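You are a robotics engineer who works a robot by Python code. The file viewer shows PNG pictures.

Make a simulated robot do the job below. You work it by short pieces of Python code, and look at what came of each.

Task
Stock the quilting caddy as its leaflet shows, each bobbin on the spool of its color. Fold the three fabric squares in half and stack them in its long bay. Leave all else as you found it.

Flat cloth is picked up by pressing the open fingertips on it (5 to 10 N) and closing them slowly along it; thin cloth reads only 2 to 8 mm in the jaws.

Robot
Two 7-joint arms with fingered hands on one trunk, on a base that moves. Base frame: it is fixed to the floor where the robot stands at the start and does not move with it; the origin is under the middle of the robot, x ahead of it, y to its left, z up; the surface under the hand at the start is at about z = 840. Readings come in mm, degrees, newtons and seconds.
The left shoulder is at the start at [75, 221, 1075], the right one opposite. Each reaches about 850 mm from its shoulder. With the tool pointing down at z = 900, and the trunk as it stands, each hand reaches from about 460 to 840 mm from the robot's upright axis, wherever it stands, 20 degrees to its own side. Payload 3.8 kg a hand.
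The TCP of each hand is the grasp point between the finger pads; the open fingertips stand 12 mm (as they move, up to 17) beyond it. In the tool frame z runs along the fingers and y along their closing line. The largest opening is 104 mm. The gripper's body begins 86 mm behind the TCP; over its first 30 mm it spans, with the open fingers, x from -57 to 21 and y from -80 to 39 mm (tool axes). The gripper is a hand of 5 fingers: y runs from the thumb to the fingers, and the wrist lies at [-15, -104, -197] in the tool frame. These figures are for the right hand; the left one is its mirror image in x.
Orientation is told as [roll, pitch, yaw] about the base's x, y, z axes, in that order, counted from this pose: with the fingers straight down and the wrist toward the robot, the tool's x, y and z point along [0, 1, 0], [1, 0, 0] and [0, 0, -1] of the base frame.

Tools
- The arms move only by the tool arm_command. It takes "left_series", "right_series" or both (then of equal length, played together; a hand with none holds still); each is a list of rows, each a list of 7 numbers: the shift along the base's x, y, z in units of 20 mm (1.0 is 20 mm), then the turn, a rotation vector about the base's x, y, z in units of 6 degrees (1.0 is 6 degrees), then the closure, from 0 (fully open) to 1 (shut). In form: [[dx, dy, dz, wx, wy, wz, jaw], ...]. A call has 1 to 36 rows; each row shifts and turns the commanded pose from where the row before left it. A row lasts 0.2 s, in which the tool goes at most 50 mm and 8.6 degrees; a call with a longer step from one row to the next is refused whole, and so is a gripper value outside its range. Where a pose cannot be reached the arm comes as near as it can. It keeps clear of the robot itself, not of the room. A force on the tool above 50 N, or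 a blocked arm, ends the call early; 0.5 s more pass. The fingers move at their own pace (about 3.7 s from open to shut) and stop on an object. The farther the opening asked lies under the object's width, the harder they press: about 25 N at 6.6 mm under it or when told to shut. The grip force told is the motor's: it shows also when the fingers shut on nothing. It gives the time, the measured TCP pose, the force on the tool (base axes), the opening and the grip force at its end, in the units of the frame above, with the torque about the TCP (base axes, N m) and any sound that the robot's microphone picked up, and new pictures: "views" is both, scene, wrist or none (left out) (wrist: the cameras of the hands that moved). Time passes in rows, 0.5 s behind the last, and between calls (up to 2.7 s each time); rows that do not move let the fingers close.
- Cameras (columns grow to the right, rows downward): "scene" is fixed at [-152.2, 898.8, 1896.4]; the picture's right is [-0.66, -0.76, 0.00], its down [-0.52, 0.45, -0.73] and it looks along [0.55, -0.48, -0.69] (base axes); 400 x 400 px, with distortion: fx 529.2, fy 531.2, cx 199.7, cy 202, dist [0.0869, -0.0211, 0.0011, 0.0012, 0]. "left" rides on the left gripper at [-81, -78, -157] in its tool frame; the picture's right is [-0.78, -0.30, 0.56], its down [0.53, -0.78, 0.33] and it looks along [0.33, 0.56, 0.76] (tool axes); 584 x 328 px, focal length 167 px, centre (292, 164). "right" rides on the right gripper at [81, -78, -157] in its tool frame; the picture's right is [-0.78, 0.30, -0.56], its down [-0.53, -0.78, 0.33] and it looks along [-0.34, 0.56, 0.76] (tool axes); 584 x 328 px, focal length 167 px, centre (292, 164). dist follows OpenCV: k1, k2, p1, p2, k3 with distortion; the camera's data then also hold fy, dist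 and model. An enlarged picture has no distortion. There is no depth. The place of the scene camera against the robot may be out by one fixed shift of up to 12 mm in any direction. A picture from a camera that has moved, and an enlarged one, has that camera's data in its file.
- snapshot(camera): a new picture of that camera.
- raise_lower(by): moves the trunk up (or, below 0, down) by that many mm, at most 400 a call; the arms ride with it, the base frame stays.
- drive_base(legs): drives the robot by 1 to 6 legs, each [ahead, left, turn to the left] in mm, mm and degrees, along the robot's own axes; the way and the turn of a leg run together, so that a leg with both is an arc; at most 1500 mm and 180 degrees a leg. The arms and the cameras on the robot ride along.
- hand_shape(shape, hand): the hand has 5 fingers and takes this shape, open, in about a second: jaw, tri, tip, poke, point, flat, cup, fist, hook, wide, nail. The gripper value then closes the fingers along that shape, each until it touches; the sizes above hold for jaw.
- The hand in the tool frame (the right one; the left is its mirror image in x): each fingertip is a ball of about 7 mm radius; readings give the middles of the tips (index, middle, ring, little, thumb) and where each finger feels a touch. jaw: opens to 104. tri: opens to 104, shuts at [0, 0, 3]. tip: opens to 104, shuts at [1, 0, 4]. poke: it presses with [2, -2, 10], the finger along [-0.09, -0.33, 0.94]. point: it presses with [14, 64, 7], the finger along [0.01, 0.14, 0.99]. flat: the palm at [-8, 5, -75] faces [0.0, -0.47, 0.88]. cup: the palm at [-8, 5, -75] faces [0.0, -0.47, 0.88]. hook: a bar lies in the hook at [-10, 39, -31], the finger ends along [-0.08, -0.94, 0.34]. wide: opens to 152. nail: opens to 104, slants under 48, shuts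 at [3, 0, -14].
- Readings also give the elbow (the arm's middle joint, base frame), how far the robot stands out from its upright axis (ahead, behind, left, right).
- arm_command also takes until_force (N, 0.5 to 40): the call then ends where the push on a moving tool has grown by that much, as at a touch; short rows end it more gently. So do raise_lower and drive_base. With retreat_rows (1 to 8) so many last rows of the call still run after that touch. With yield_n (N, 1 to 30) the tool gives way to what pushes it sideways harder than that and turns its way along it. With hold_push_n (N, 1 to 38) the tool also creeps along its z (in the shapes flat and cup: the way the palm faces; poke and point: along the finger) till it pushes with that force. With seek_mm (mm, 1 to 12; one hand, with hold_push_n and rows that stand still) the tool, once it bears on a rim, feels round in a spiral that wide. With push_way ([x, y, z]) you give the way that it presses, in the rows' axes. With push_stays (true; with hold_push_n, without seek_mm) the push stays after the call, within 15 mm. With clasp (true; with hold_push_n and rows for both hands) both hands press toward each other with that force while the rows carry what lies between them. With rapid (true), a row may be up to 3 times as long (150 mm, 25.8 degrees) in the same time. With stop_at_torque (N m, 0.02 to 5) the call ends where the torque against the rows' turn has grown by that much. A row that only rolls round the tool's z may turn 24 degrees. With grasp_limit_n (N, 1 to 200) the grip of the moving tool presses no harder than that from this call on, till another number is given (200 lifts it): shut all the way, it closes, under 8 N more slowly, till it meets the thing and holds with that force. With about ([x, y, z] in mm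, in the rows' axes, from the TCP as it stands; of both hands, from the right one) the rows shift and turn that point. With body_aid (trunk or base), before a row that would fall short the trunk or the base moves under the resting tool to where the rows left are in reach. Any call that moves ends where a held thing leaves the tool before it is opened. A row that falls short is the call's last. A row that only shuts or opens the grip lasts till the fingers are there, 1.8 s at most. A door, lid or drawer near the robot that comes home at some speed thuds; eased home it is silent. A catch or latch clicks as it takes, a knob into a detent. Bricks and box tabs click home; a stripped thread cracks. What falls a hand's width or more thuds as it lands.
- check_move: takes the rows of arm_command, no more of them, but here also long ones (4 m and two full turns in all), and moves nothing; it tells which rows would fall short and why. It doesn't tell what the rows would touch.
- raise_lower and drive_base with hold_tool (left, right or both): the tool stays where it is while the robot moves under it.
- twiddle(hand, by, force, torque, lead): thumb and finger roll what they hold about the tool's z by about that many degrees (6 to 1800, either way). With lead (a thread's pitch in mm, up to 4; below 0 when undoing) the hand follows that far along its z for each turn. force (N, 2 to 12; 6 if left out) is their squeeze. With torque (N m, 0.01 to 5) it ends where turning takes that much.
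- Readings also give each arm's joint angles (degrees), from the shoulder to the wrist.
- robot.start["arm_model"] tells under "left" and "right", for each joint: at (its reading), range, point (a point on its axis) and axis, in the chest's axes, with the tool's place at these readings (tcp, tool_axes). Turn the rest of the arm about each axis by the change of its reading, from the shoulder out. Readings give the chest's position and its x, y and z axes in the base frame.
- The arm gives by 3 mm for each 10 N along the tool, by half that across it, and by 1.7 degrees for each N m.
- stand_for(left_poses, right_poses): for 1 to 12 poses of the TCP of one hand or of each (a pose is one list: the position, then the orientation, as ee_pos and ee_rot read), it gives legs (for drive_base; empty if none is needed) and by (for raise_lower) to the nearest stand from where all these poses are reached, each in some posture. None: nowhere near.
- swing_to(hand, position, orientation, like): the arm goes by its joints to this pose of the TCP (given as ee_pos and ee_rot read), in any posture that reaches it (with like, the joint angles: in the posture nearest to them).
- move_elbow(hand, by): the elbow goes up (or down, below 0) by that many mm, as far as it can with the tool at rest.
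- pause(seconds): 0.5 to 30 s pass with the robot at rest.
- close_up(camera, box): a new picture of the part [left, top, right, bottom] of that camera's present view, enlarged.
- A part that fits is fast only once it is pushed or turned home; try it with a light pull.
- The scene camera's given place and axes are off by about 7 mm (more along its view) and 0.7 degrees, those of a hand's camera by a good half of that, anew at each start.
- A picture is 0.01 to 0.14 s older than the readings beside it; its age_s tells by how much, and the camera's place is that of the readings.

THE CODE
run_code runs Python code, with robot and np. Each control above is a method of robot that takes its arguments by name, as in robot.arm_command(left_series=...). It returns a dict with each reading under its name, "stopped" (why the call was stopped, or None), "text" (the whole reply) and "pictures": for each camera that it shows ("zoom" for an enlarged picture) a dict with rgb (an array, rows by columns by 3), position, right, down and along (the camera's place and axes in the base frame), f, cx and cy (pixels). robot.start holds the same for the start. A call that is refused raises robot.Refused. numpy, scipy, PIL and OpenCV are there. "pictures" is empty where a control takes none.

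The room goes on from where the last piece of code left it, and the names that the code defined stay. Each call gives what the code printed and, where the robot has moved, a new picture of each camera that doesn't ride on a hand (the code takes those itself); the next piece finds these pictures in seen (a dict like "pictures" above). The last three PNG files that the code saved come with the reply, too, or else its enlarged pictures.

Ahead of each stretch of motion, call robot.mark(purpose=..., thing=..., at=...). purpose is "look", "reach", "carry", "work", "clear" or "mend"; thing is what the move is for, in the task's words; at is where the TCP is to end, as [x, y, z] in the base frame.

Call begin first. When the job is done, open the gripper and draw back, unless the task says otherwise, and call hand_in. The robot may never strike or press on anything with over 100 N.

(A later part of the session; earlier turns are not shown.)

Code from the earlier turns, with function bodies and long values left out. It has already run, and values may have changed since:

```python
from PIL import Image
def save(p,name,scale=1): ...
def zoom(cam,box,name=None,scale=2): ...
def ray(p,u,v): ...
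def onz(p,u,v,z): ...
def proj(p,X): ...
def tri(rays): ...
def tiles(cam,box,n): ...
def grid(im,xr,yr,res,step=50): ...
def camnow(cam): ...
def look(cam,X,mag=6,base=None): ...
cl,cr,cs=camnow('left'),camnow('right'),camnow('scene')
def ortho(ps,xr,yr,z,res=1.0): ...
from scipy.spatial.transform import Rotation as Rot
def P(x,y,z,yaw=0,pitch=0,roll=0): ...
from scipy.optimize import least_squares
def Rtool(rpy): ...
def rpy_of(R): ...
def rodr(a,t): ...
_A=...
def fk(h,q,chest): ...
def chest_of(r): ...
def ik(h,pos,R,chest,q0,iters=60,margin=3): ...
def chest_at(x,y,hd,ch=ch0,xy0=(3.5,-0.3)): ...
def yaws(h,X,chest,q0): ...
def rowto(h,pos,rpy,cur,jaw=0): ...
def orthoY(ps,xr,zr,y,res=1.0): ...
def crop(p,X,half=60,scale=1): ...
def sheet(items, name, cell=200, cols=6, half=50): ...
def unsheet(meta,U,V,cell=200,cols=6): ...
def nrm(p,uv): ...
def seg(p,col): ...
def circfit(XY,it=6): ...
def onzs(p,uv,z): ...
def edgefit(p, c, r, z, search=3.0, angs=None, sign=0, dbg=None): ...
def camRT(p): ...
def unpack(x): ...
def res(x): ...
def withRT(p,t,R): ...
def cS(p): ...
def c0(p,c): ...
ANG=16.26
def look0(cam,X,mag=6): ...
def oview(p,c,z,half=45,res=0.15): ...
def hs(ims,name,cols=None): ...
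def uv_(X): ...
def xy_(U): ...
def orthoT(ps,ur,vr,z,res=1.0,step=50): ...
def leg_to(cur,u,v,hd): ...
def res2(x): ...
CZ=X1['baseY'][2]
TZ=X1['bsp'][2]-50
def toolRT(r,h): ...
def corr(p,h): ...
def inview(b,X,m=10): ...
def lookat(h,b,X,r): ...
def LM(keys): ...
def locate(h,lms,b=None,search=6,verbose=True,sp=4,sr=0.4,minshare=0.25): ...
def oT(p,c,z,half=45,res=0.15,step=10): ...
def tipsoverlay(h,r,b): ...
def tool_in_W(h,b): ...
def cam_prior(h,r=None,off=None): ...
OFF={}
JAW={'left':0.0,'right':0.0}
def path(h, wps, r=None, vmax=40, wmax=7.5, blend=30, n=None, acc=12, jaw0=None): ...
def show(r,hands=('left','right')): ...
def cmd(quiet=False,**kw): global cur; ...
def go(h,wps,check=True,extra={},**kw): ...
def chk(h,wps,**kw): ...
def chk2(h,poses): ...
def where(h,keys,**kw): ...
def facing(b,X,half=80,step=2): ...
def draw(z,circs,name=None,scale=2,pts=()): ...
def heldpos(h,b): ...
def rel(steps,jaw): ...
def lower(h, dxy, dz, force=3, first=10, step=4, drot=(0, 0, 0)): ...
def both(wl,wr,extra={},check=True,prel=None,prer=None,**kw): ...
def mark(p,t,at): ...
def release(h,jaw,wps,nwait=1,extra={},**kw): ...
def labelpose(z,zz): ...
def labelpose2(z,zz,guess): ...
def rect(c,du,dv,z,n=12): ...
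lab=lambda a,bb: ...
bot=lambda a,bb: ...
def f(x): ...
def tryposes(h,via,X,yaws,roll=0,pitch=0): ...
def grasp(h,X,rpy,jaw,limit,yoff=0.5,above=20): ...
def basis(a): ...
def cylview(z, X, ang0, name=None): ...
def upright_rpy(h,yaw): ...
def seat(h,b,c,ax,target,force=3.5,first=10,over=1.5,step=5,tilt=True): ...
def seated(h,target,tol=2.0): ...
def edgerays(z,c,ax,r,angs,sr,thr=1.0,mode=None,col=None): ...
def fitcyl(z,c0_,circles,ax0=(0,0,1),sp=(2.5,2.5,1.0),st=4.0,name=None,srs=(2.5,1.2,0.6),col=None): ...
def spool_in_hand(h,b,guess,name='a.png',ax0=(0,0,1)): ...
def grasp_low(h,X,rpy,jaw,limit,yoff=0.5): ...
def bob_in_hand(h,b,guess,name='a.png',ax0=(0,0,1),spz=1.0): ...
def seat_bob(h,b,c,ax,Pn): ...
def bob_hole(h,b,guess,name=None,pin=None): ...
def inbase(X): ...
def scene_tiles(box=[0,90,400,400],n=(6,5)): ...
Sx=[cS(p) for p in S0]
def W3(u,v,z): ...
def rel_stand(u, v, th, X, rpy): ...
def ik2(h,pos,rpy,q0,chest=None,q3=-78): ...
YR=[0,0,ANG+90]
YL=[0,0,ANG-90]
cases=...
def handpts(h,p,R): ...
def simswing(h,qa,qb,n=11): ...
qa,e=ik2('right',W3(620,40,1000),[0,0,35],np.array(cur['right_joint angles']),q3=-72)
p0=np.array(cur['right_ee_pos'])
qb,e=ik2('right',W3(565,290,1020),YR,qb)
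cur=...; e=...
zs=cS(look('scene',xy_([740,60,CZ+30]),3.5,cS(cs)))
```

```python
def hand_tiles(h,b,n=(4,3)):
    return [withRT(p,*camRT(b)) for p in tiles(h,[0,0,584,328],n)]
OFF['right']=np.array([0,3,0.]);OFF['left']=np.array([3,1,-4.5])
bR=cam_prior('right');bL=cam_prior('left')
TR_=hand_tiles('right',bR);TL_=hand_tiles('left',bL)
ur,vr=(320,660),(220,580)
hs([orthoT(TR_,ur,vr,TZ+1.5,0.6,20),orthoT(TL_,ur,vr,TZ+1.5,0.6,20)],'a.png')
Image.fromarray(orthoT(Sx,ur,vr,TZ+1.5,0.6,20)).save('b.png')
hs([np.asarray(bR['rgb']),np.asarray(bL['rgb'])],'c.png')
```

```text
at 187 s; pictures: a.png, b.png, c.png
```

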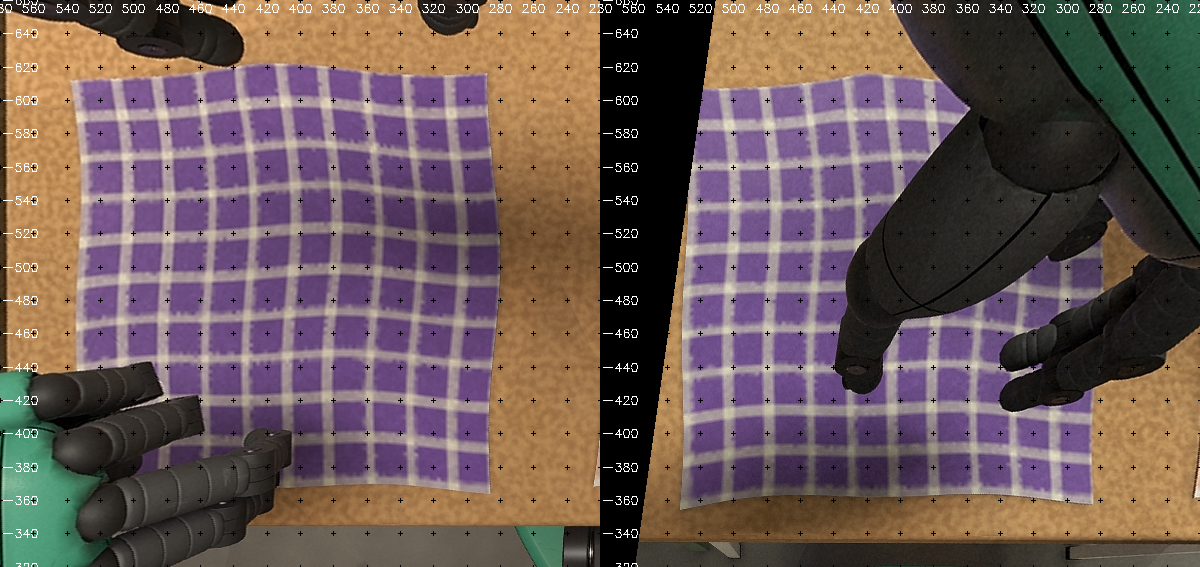

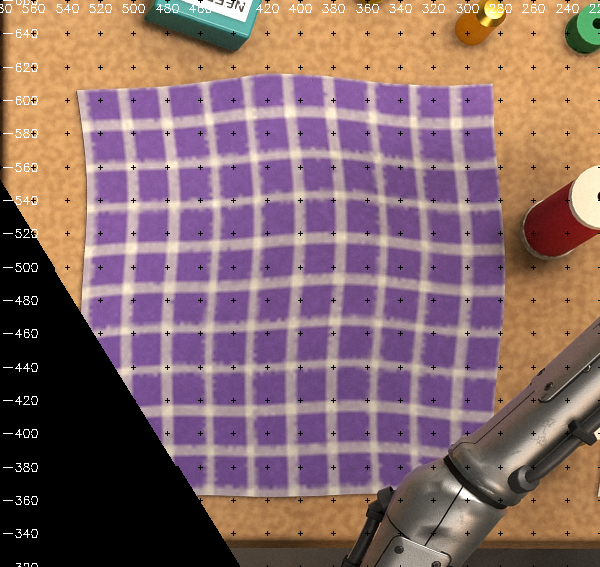

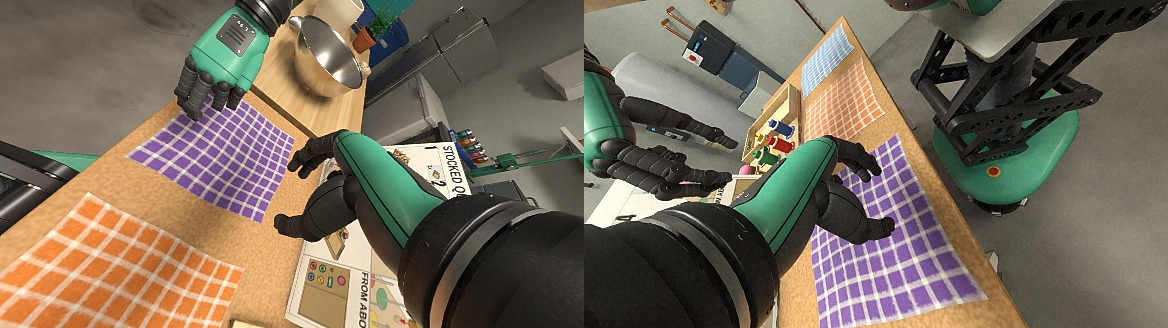

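```python
OFF['right']=np.array([-5.3,-1.2,0.])
def told(h,u,v,z): return W3(u,v,z)-OFF[h]
mark('reach','purple fabric square',W3(568,409,851))
r=both([(told('left',398,408.2,885),YL,0.5),(told('left',398,408.2,859),YL,0.5)],
       [(told('right',568,400,930),YR,0.5),(told('right',568,409,880),YR,0.5),(told('right',568,409,859),YR,0.5)],blend=20,vmax=32,acc=9)
bR=cam_prior('right');bL=cam_prior('left')
TR_=hand_tiles('right',bR);TL_=hand_tiles('left',bL)
hs([orthoT(TR_,ur,vr,TZ+1.5,0.6,20),orthoT(TL_,ur,vr,TZ+1.5,0.6,20)],'a.png')
zs=cS(look('scene',W3(480,408,870),2.6,cS(cs)));save(zs,'b.png',2)
```

```text
t 189.9 stopped None {}
  left [264.4, 502.2, 863.9] [0.3, -0.3, -73.5] F [0.2, 0.4, 0.0] open 50.4 grip 0.0 elbow [-78.0, 632.9, 1098.0] q [90.7, 112.3, -83.2, 137.4, 125.2, -69.0, -72.7]
  right [435.0, 553.1, 858.9] [-0.2, 0.1, 106.4] F [0.0, -0.1, -0.1] open 51.3 grip 0.1 elbow [432.1, 131.0, 1069.9] q [101.7, -14.7, -92.3, 56.8, 104.1, -53.2, -24.3]
  * left joints allow a turn about the tool's z of: [150.0, -20.0]
  * right joints allow a turn about the tool's z of: [70.0, -20.0]
at 190 s; pictures: scene, a.png, b.png
```

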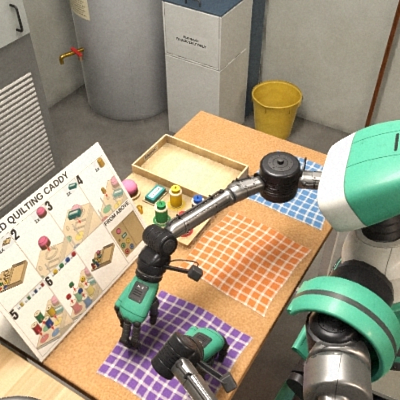

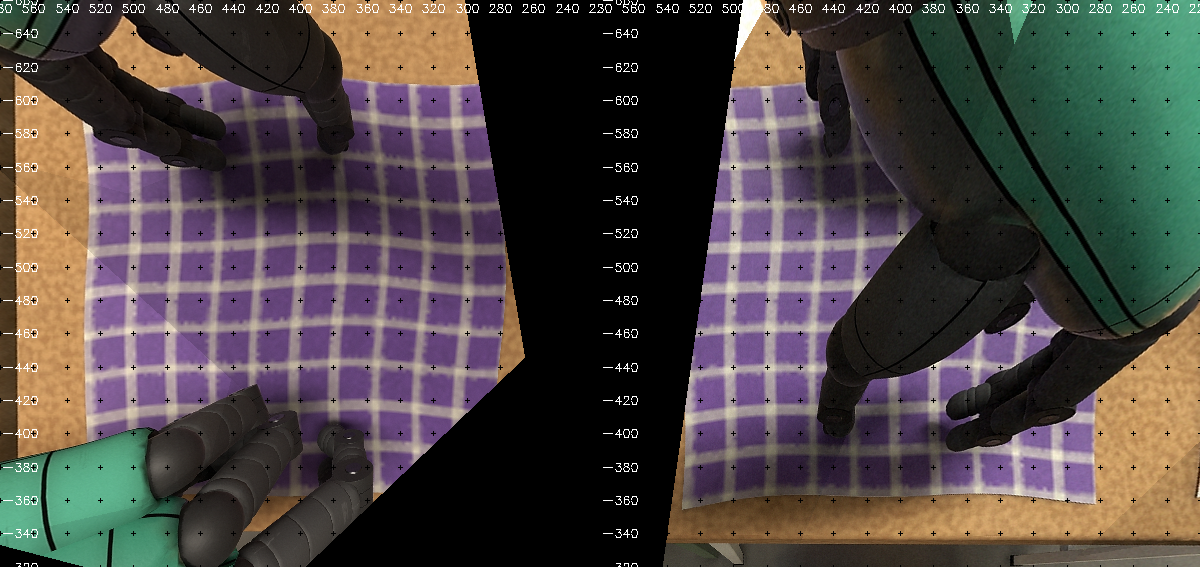

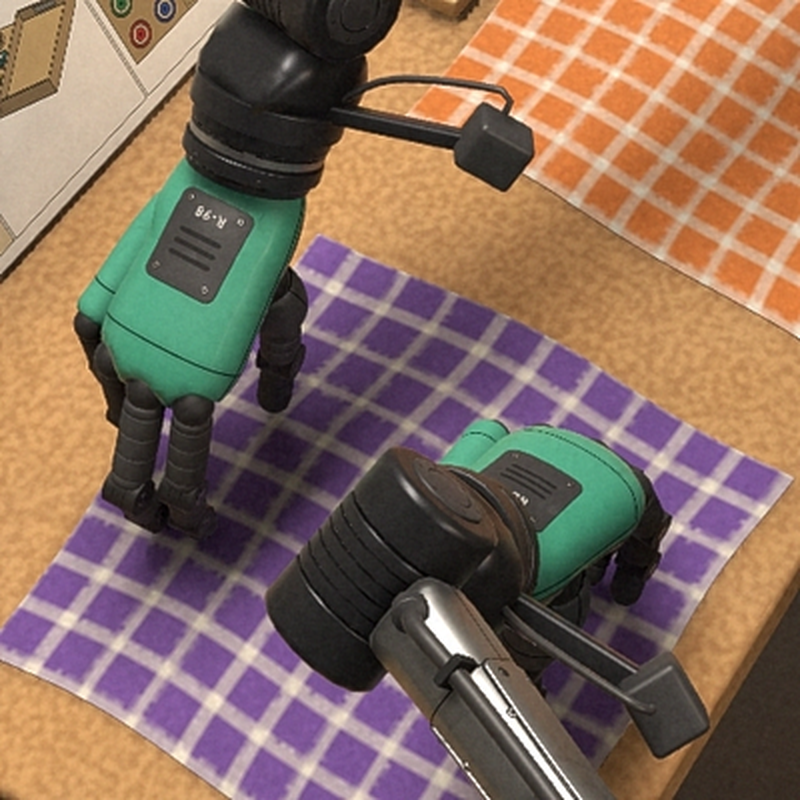

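```python
def pinch_rows(j0=0.5,n=12,wait=5):
    return [[0,0,0,0,0,0,j0]]*wait+[[0,0,0,0,0,0,float(j)] for j in np.linspace(j0,1,n+1)[1:]]+[[0,0,0,0,0,0,1.0]]*2
mark('work','purple fabric square',W3(568,409,851))
rows=pinch_rows()
r=cmd(left_series=rows,right_series=rows,hold_push_n=7,grasp_limit_n=20)
print(r['left_fingertips'],r['right_fingertips'])
bR=cam_prior('right');bL=cam_prior('left')
hs([np.asarray(lookat(h,b_,toolRT(cur,h)[0]+OFF[h],70)['rgb']) for h,b_ in(('right',bR),('left',bL))],'a.png')
zs=cS(look('scene',W3(480,408,870),2.6,cS(cs)));save(zs,'b.png',2)
```

```text
t 192.2 stopped stopped in row 6 (right hand): the held thing left the tool; the commanded pose is now the measured one {}
  left [264.6, 501.2, 853.0] [0.3, -0.4, -73.5] F [0.5, -0.5, 1.8] open 36.3 grip 5.0 elbow [-76.1, 633.9, 1098.1] q [89.6, 112.0, -84.6, 137.2, 124.3, -67.3, -73.7]
  right [434.7, 554.0, 851.0] [-0.1, -0.3, 106.3] F [0.1, 0.4, 3.7] open 45.9 grip 0.0 elbow [432.2, 131.0, 1064.0] q [100.5, -14.8, -92.3, 56.5, 103.6, -52.4, -24.6]
  * left_mean force: [0.36, 0.33, 2.24]
  * right_mean force: [0.16, 0.32, 3.53]
  * left joints allow a turn about the tool's z of: [150.0, -20.0]
  * right joints allow a turn about the tool's z of: [70.0, -20.0]
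  * stopped in row 6 (right hand): the held thing left the tool; the commanded pose is now the measured one
[[-9.1, 26.3, 4.1], [8.6, 24.7, 3.4], [24.4, -6.2, -62.0], [36.3, -7.1, -67.6], [0.0, -21.0, 1.7]] [[9.0, 32.6, 4.2], [-8.9, 30.6, 4.2], [-25.3, -6.8, -56.0], [-36.0, -8.8, -61.1], [-0.8, -31.1, 3.0]]
at 193 s; pictures: scene, a.png, b.png
```

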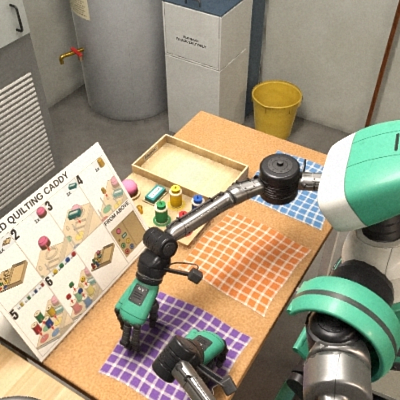

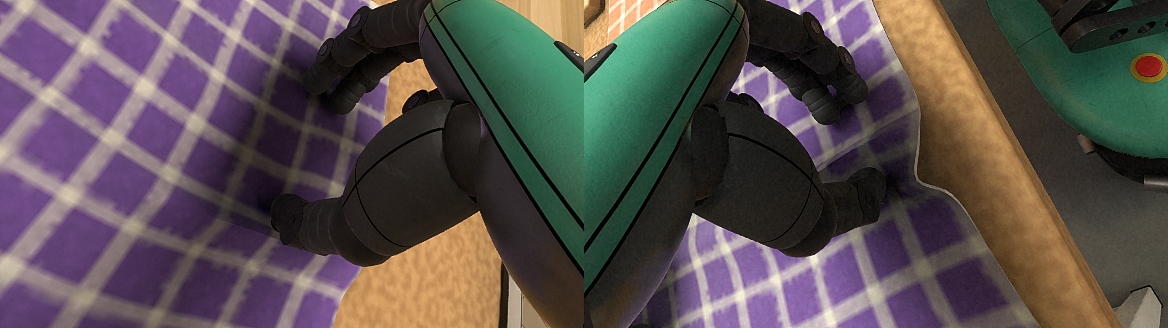

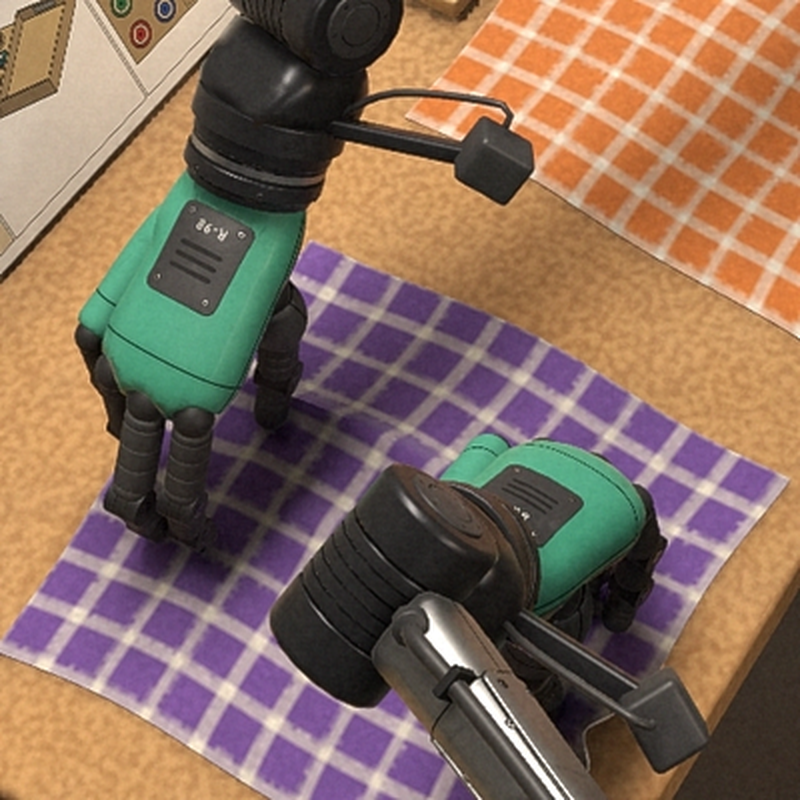

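```python
def close_rows(j0,n=9): return [[0,0,0,0,0,0,float(j)] for j in np.linspace(j0,1,n)]+[[0,0,0,0,0,0,1.0]]*3
r=cmd(left_series=close_rows(0.67),right_series=close_rows(0.6),hold_push_n=7)
print(r['left_fingertips'],r['right_fingertips'])
def views(X,mag=2.6):
    bR=cam_prior('right');bL=cam_prior('left')
    ims=[np.asarray(lookat(h,b_,toolRT(cur,h)[0]+OFF[h],70)['rgb']) for h,b_ in(('right',bR),('left',bL))]
    hs([(255*(i/255.)**0.65).astype(np.uint8) for i in ims]+[np.asarray(bR['rgb']),np.asarray(bL['rgb'])],'a.png',2)
    zs=cS(look('scene',X,mag,cS(cs)));save(zs,'b.png',2)
views(W3(480,408,870))
```

```text
t 194.1 stopped stopped in row 1 (right hand): the held thing left the tool; the commanded pose is now the measured one {}
  left [264.5, 501.2, 853.3] [0.3, -0.7, -73.5] F [0.8, -0.2, 1.6] open 34.5 grip 0.0 elbow [-77.0, 633.9, 1099.2] q [89.5, 112.0, -84.6, 137.2, 124.5, -67.2, -73.9]
  right [433.1, 556.1, 851.1] [0.0, -0.6, 106.3] F [-0.6, 1.4, 4.2] open 39.9 grip 0.1 elbow [431.1, 132.0, 1063.0] q [100.4, -14.9, -92.2, 56.4, 103.4, -52.2, -24.6]
  * left joints allow a turn about the tool's z of: [150.0, -20.0]
  * right joints allow a turn about the tool's z of: [70.0, -20.0]
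  * stopped in row 1 (right hand): the held thing left the tool; the commanded pose is now the measured one
[[-8.9, 23.6, 3.3], [8.4, 23.8, 4.4], [25.6, -7.3, -55.4], [35.6, -8.3, -62.3], [-1.0, -25.6, 3.3]] [[8.8, 31.2, 4.1], [-8.9, 28.4, 3.6], [-24.8, -6.8, -55.2], [-36.8, -8.0, -62.3], [0.2, -24.5, 2.5]]
at 194 s; pictures: scene, a.png, b.png
```

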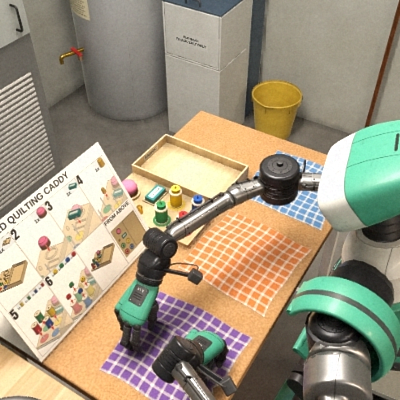

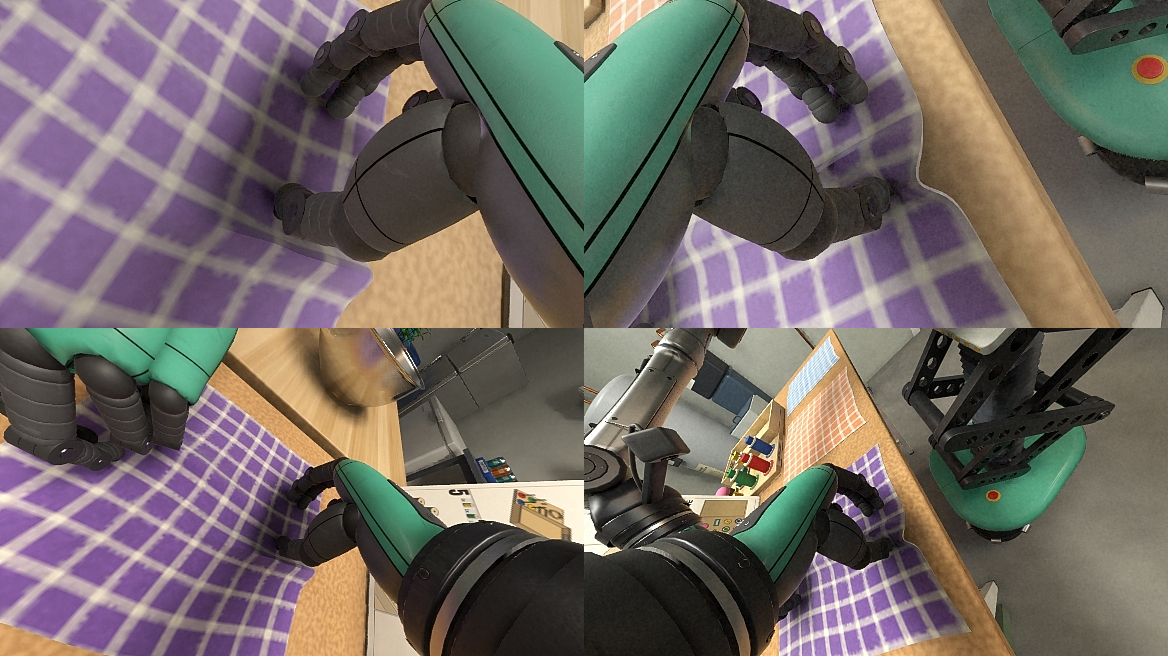

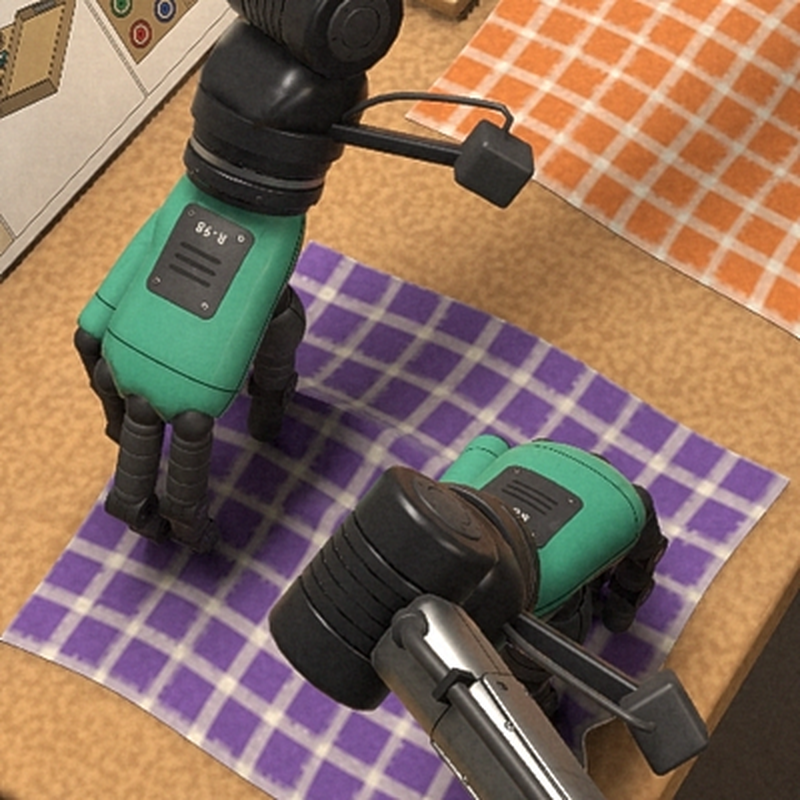

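```python
rows=[[0,0,0,0,0,0,1.0]]*5
r=cmd(left_series=rows,right_series=rows,hold_push_n=7)
print(r['left_fingertips'],r['right_fingertips'])
views(W3(480,408,870))
```

```text
t 197.3 stopped stopped in row 4 (right hand): the held thing left the tool; the commanded pose is now the measured one {}
  left [265.4, 501.7, 852.9] [0.4, -0.4, -73.5] F [0.0, 0.1, 0.6] open 0.0 grip 20.1 elbow [-76.1, 633.9, 1099.0] q [89.4, 112.0, -84.4, 137.2, 124.3, -67.1, -73.8]
  right [435.3, 554.7, 849.5] [-0.1, -0.5, 106.3] F [0.9, 0.3, 1.3] open 0.0 grip 19.7 elbow [432.1, 131.0, 1062.8] q [100.2, -14.8, -92.2, 56.4, 103.3, -52.3, -24.7]
  * left_mean force: [0.79, 2.12, 4.67]
  * right_mean force: [0.36, -1.35, 3.49]
  * left joints allow a turn about the tool's z of: [150.0, -20.0]
  * right joints allow a turn about the tool's z of: [70.0, -20.0]
  * stopped in row 4 (right hand): the held thing left the tool; the commanded pose is now the measured one
[[-7.2, 9.8, 1.4], [7.5, 2.0, 4.4], [25.4, -6.0, -64.1], [37.3, -6.4, -69.4], [-3.4, -3.3, 3.8]] [[7.8, -1.5, 3.0], [-9.0, -7.4, 1.0], [-24.8, -6.7, -63.7], [-37.0, -6.4, -69.0], [-0.2, -8.0, 1.0]]
at 197 s; pictures: scene, a.png, b.png
```

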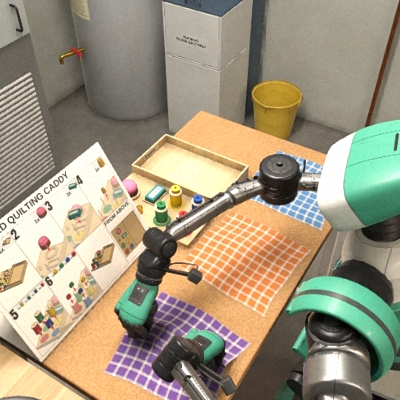

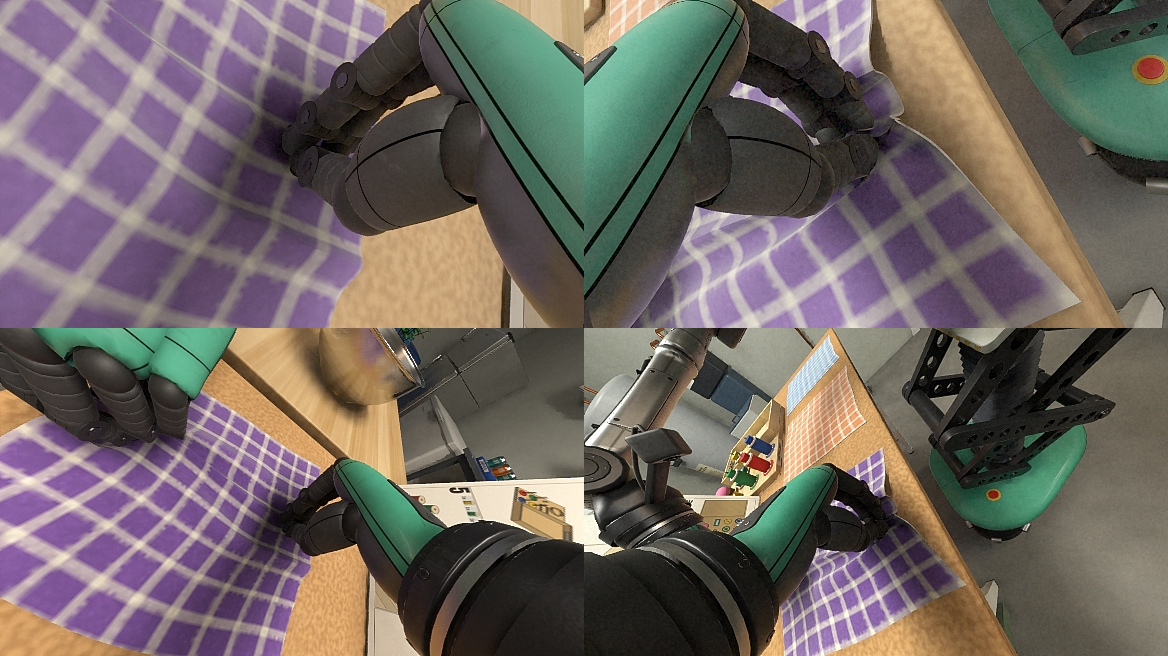

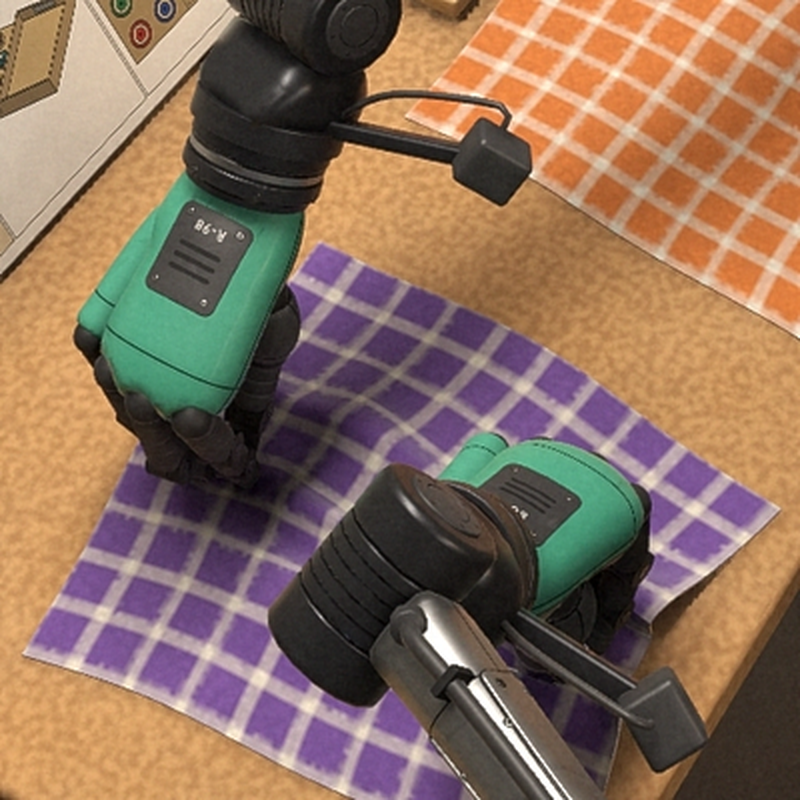

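```python
def bright(p,g=0.6): q=dict(p);q['rgb']=255*(np.asarray(p['rgb'])/255.)**g;return q
bR=cam_prior('right');bL=cam_prior('left')
save(bright(lookat('left',bL,toolRT(cur,'left')[0]+OFF['left'],32)),'a.png',2)
save(bright(lookat('right',bR,toolRT(cur,'left')[0]+OFF['left']+[0,0,-5],40)),'b.png',2)
save(bright(lookat('right',bR,toolRT(cur,'right')[0]+OFF['right'],32)),'c.png',2)
print(cur.get('left_touch'),cur.get('right_touch'),[k for k in r if 'touch' in k])
```

```text
[[-5.6, 6.8, 3.2], [7.1, 7.7, 4.6], None, None, [1.4, -13.0, 3.7]] [[8.4, 8.7, 3.9], [-6.1, 7.6, 3.9], None, None, [2.1, -12.2, 3.4]] []
at 197 s; pictures: a.png, b.png, c.png
```

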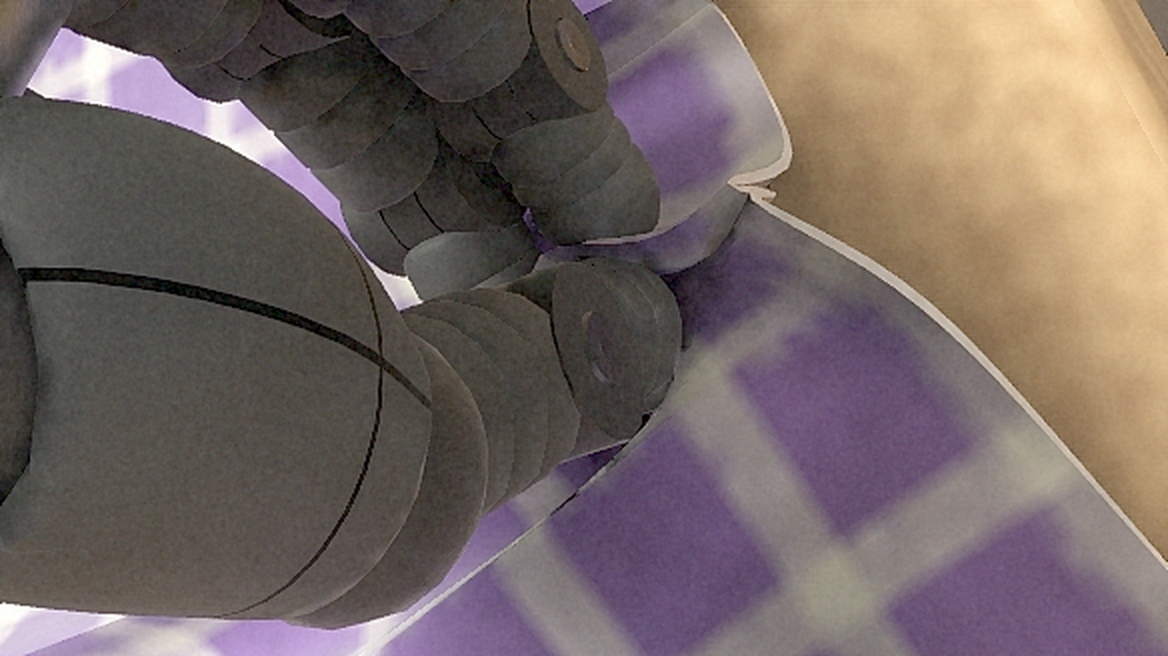

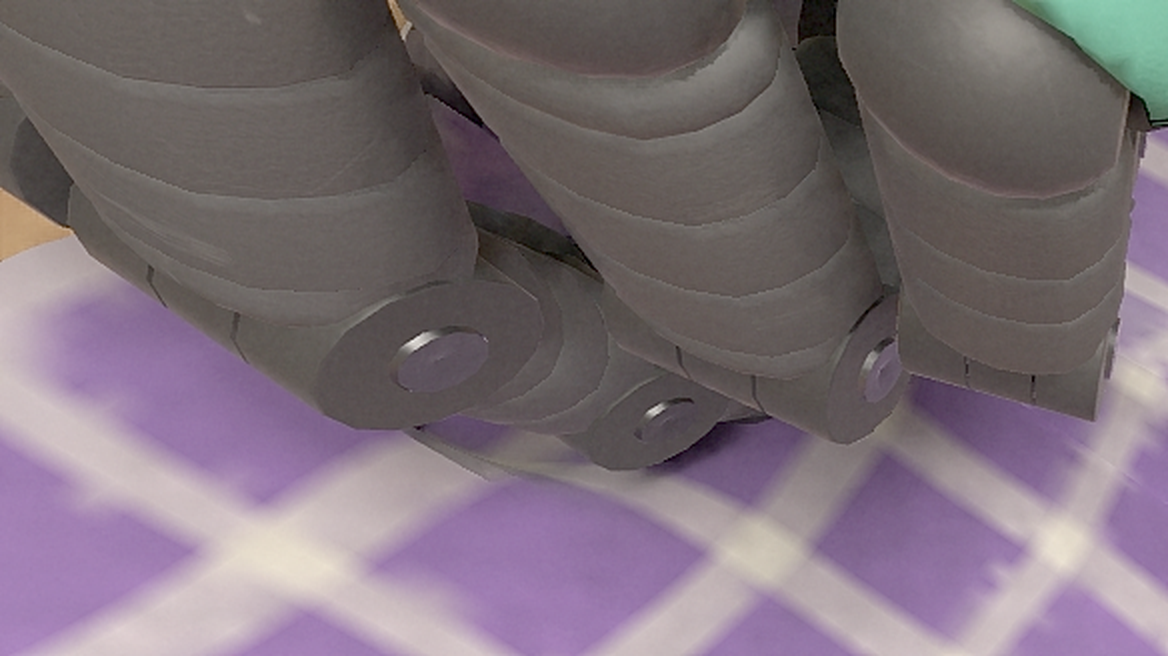

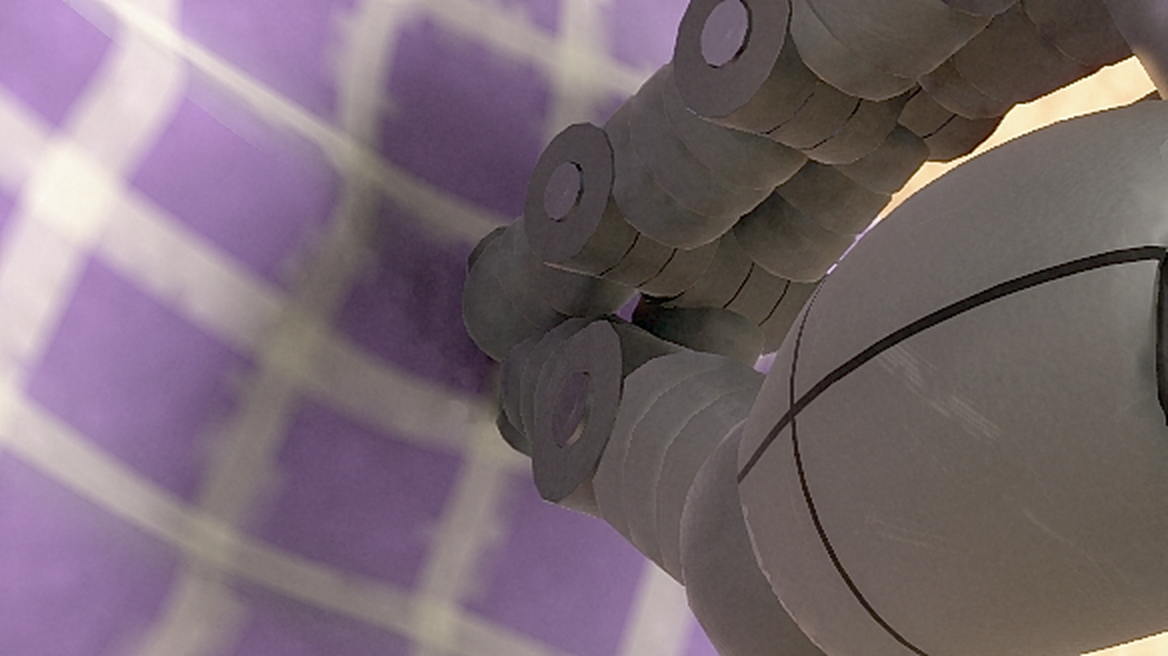

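```python
TR_=hand_tiles('right',bR);TL_=hand_tiles('left',bL)
hs([orthoT(TR_,ur,vr,TZ+1.5,0.6,20),orthoT(TL_,ur,vr,TZ+1.5,0.6,20)],'a.png')
St=scene_tiles([80,270,280,400],(3,2));Image.fromarray(orthoT(St,ur,vr,TZ+1.5,0.5,20)).save('b.png')
```

```text
at 197 s; pictures: a.png, b.png
```

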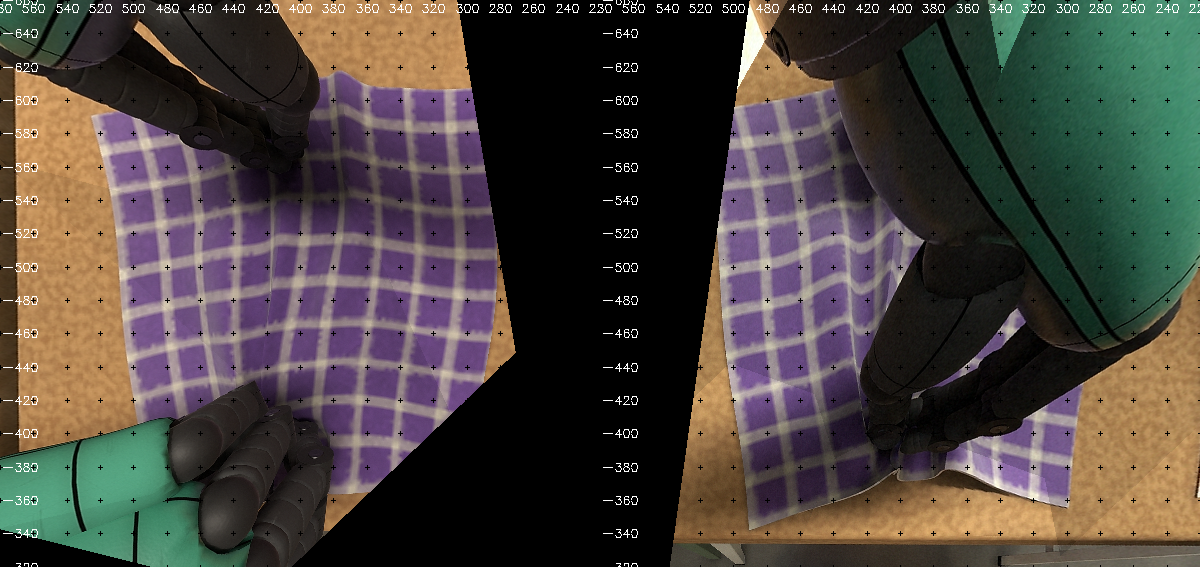

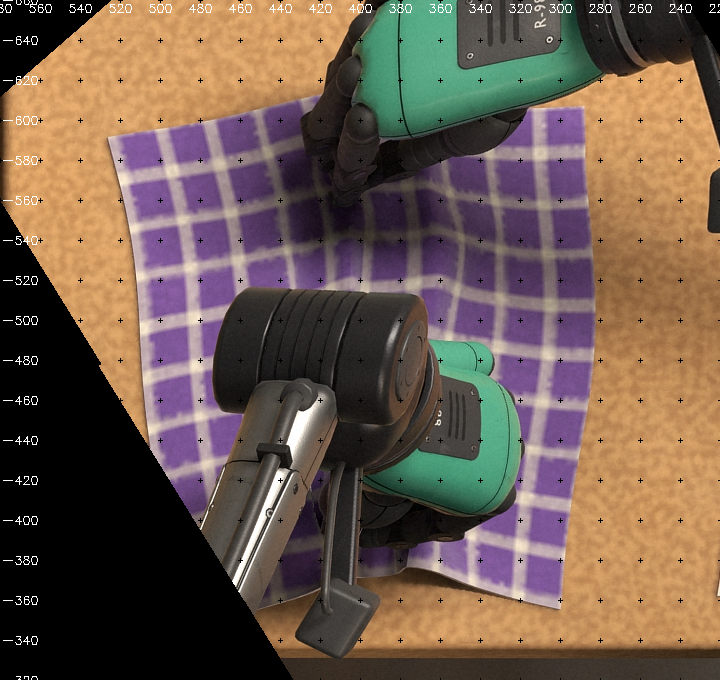

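```python
mark('mend','purple fabric square',W3(563,400,851))
p0=np.array(cur['right_ee_pos'])
r=go('right',[(p0+[0,0,22],YR,1.0)],vmax=15,acc=8)
r=robot.hand_shape(shape='jaw',hand='right');cur={**cur,**r};JAW['right']=0.0;show(r,['right'])
rows=path('right',[(told('right',563,400,868),YR,0.3),(told('right',563,400,856),YR,0.33)],n=7,vmax=15,acc=8)
r=cmd(right_series=rows+[[0,0,0,0,0,0,0.33]]*2)
r=cmd(right_series=[[0,0,0,0,0,0,0.33]]*6,hold_push_n=9);print(r['right_fingertips'])
views(W3(480,408,870))
```

```text
t 198.6 stopped None {}
  right [434.5, 554.9, 871.4] [0.0, 0.2, 106.3] F [0.2, -0.2, -0.2] open 0.0 grip 4.6 elbow [431.0, 133.1, 1073.0] q [102.2, -15.2, -90.5, 56.1, 103.6, -54.9, -23.9]
  * right joints allow a turn about the tool's z of: [70.0, -10.0]
t 199.5 stopped None {}
  right [434.5, 554.8, 871.1] [0.0, 0.2, 106.3] F [0.2, 0.0, -0.2] open 98.1 grip 0.0 elbow [431.0, 133.1, 1073.0] q [102.2, -15.2, -90.5, 56.0, 103.6, -54.9, -23.9]
t 201.6 stopped None {}
  right [433.9, 543.0, 856.3] [0.2, -0.2, 106.3] F [0.0, -0.3, 0.1] open 71.4 grip 0.0 elbow [440.1, 119.1, 1064.8] q [100.7, -11.9, -91.4, 60.8, 102.2, -53.1, -22.6]
  * left_mean force: [-0.05, 0.01, 0.84]
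  * right_mean force: [0.09, -0.27, 0.08]
  * right joints allow a turn about the tool's z of: [80.0, -20.0]
t 203.2 stopped None {}
  right [434.2, 543.1, 850.5] [0.1, -0.5, 106.2] F [0.4, -0.5, 7.5] open 67.8 grip 0.1 elbow [440.2, 119.0, 1061.3] q [99.9, -11.9, -91.6, 60.7, 101.6, -52.4, -22.7]
  * left_mean force: [0.27, 0.37, 0.7]
  * right_mean force: [0.26, 0.21, 6.45]
  * right joints allow a turn about the tool's z of: [80.0, -20.0]
[[5.7, 41.5, 4.7], [-10.4, 42.2, 4.2], [-27.1, 43.1, 0.0], [-43.4, 44.4, -13.2], [-0.4, -42.9, 1.3]]
at 203 s; pictures: scene, a.png, b.png
```

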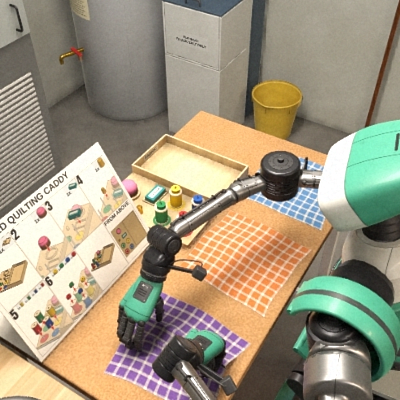

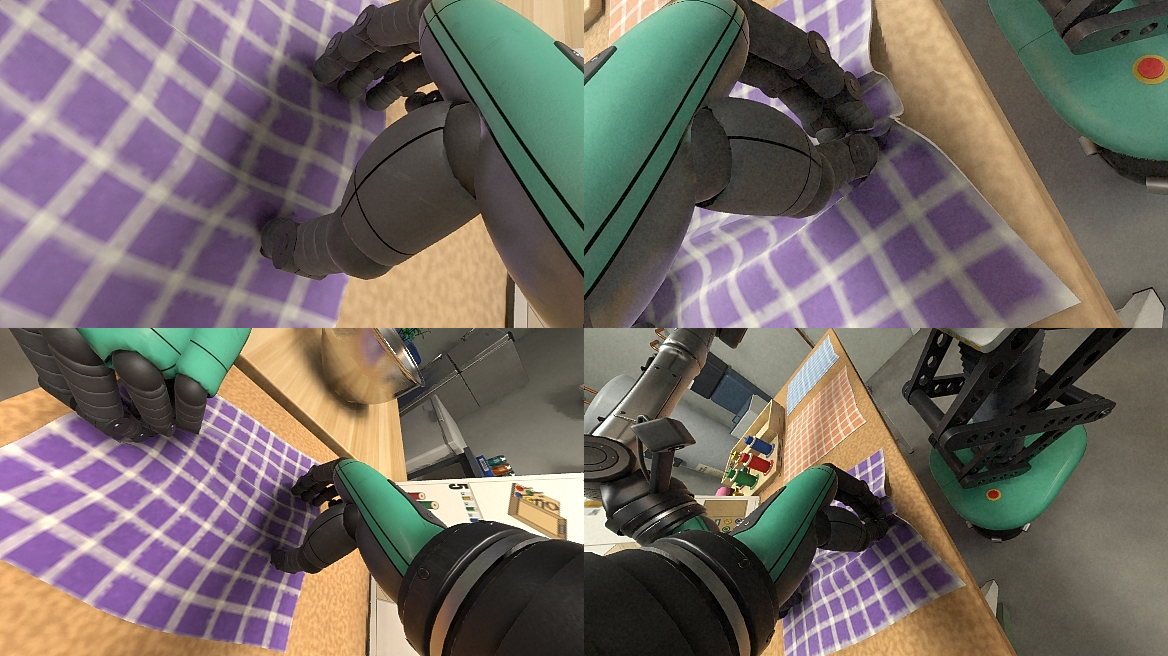

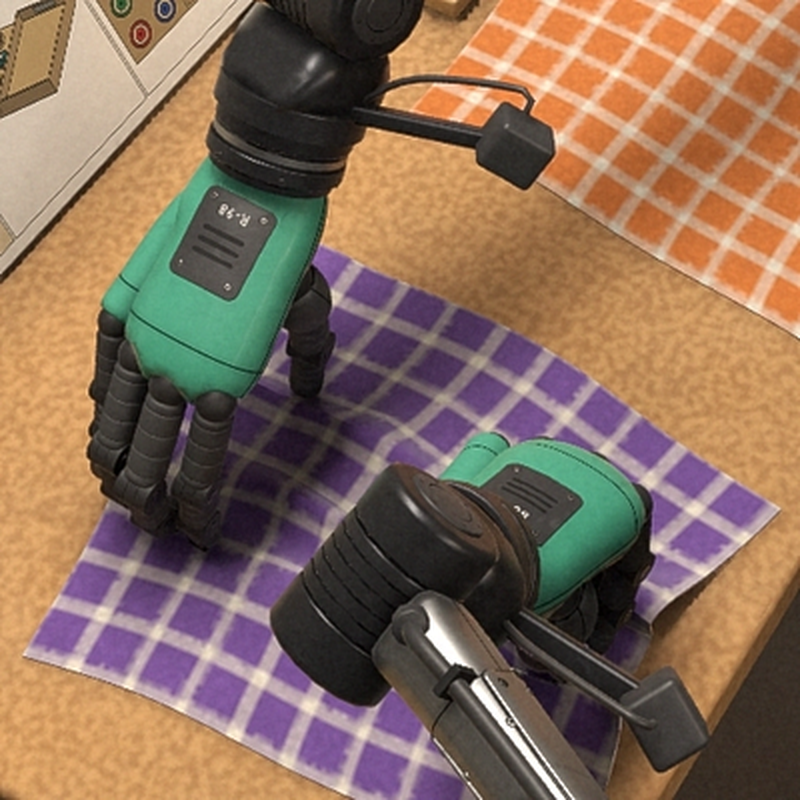

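```python
mark('work','purple fabric square',W3(563,400,851))
r=cmd(right_series=[[0,0,0,0,0,0,1.0]]*4,hold_push_n=9);print(r['right_fingertips'])
views(W3(480,408,870))
bR=cam_prior('right');save(bright(lookat('right',bR,toolRT(cur,'right')[0]+OFF['right'],40)),'c.png',2)
```

```text
t 207.8 stopped None {}
  right [431.9, 544.0, 850.0] [0.3, -0.7, 106.3] F [-4.9, -1.4, 12.1] open 13.8 grip 20.3 elbow [440.0, 120.1, 1060.0] q [99.6, -12.0, -91.4, 60.8, 101.5, -52.3, -22.7]
  * left_mean force: [0.32, 0.45, 0.59]
  * right_mean force: [0.03, 2.81, 7.69]
  * right joints allow a turn about the tool's z of: [80.0, -20.0]
[[5.2, 1.6, 3.4], [-10.6, 18.6, 1.8], [-26.7, 8.8, 0.7], [-42.7, 11.2, -12.1], [-0.2, -9.6, -0.2]]
at 208 s; pictures: scene, a.png, b.png, c.png
```

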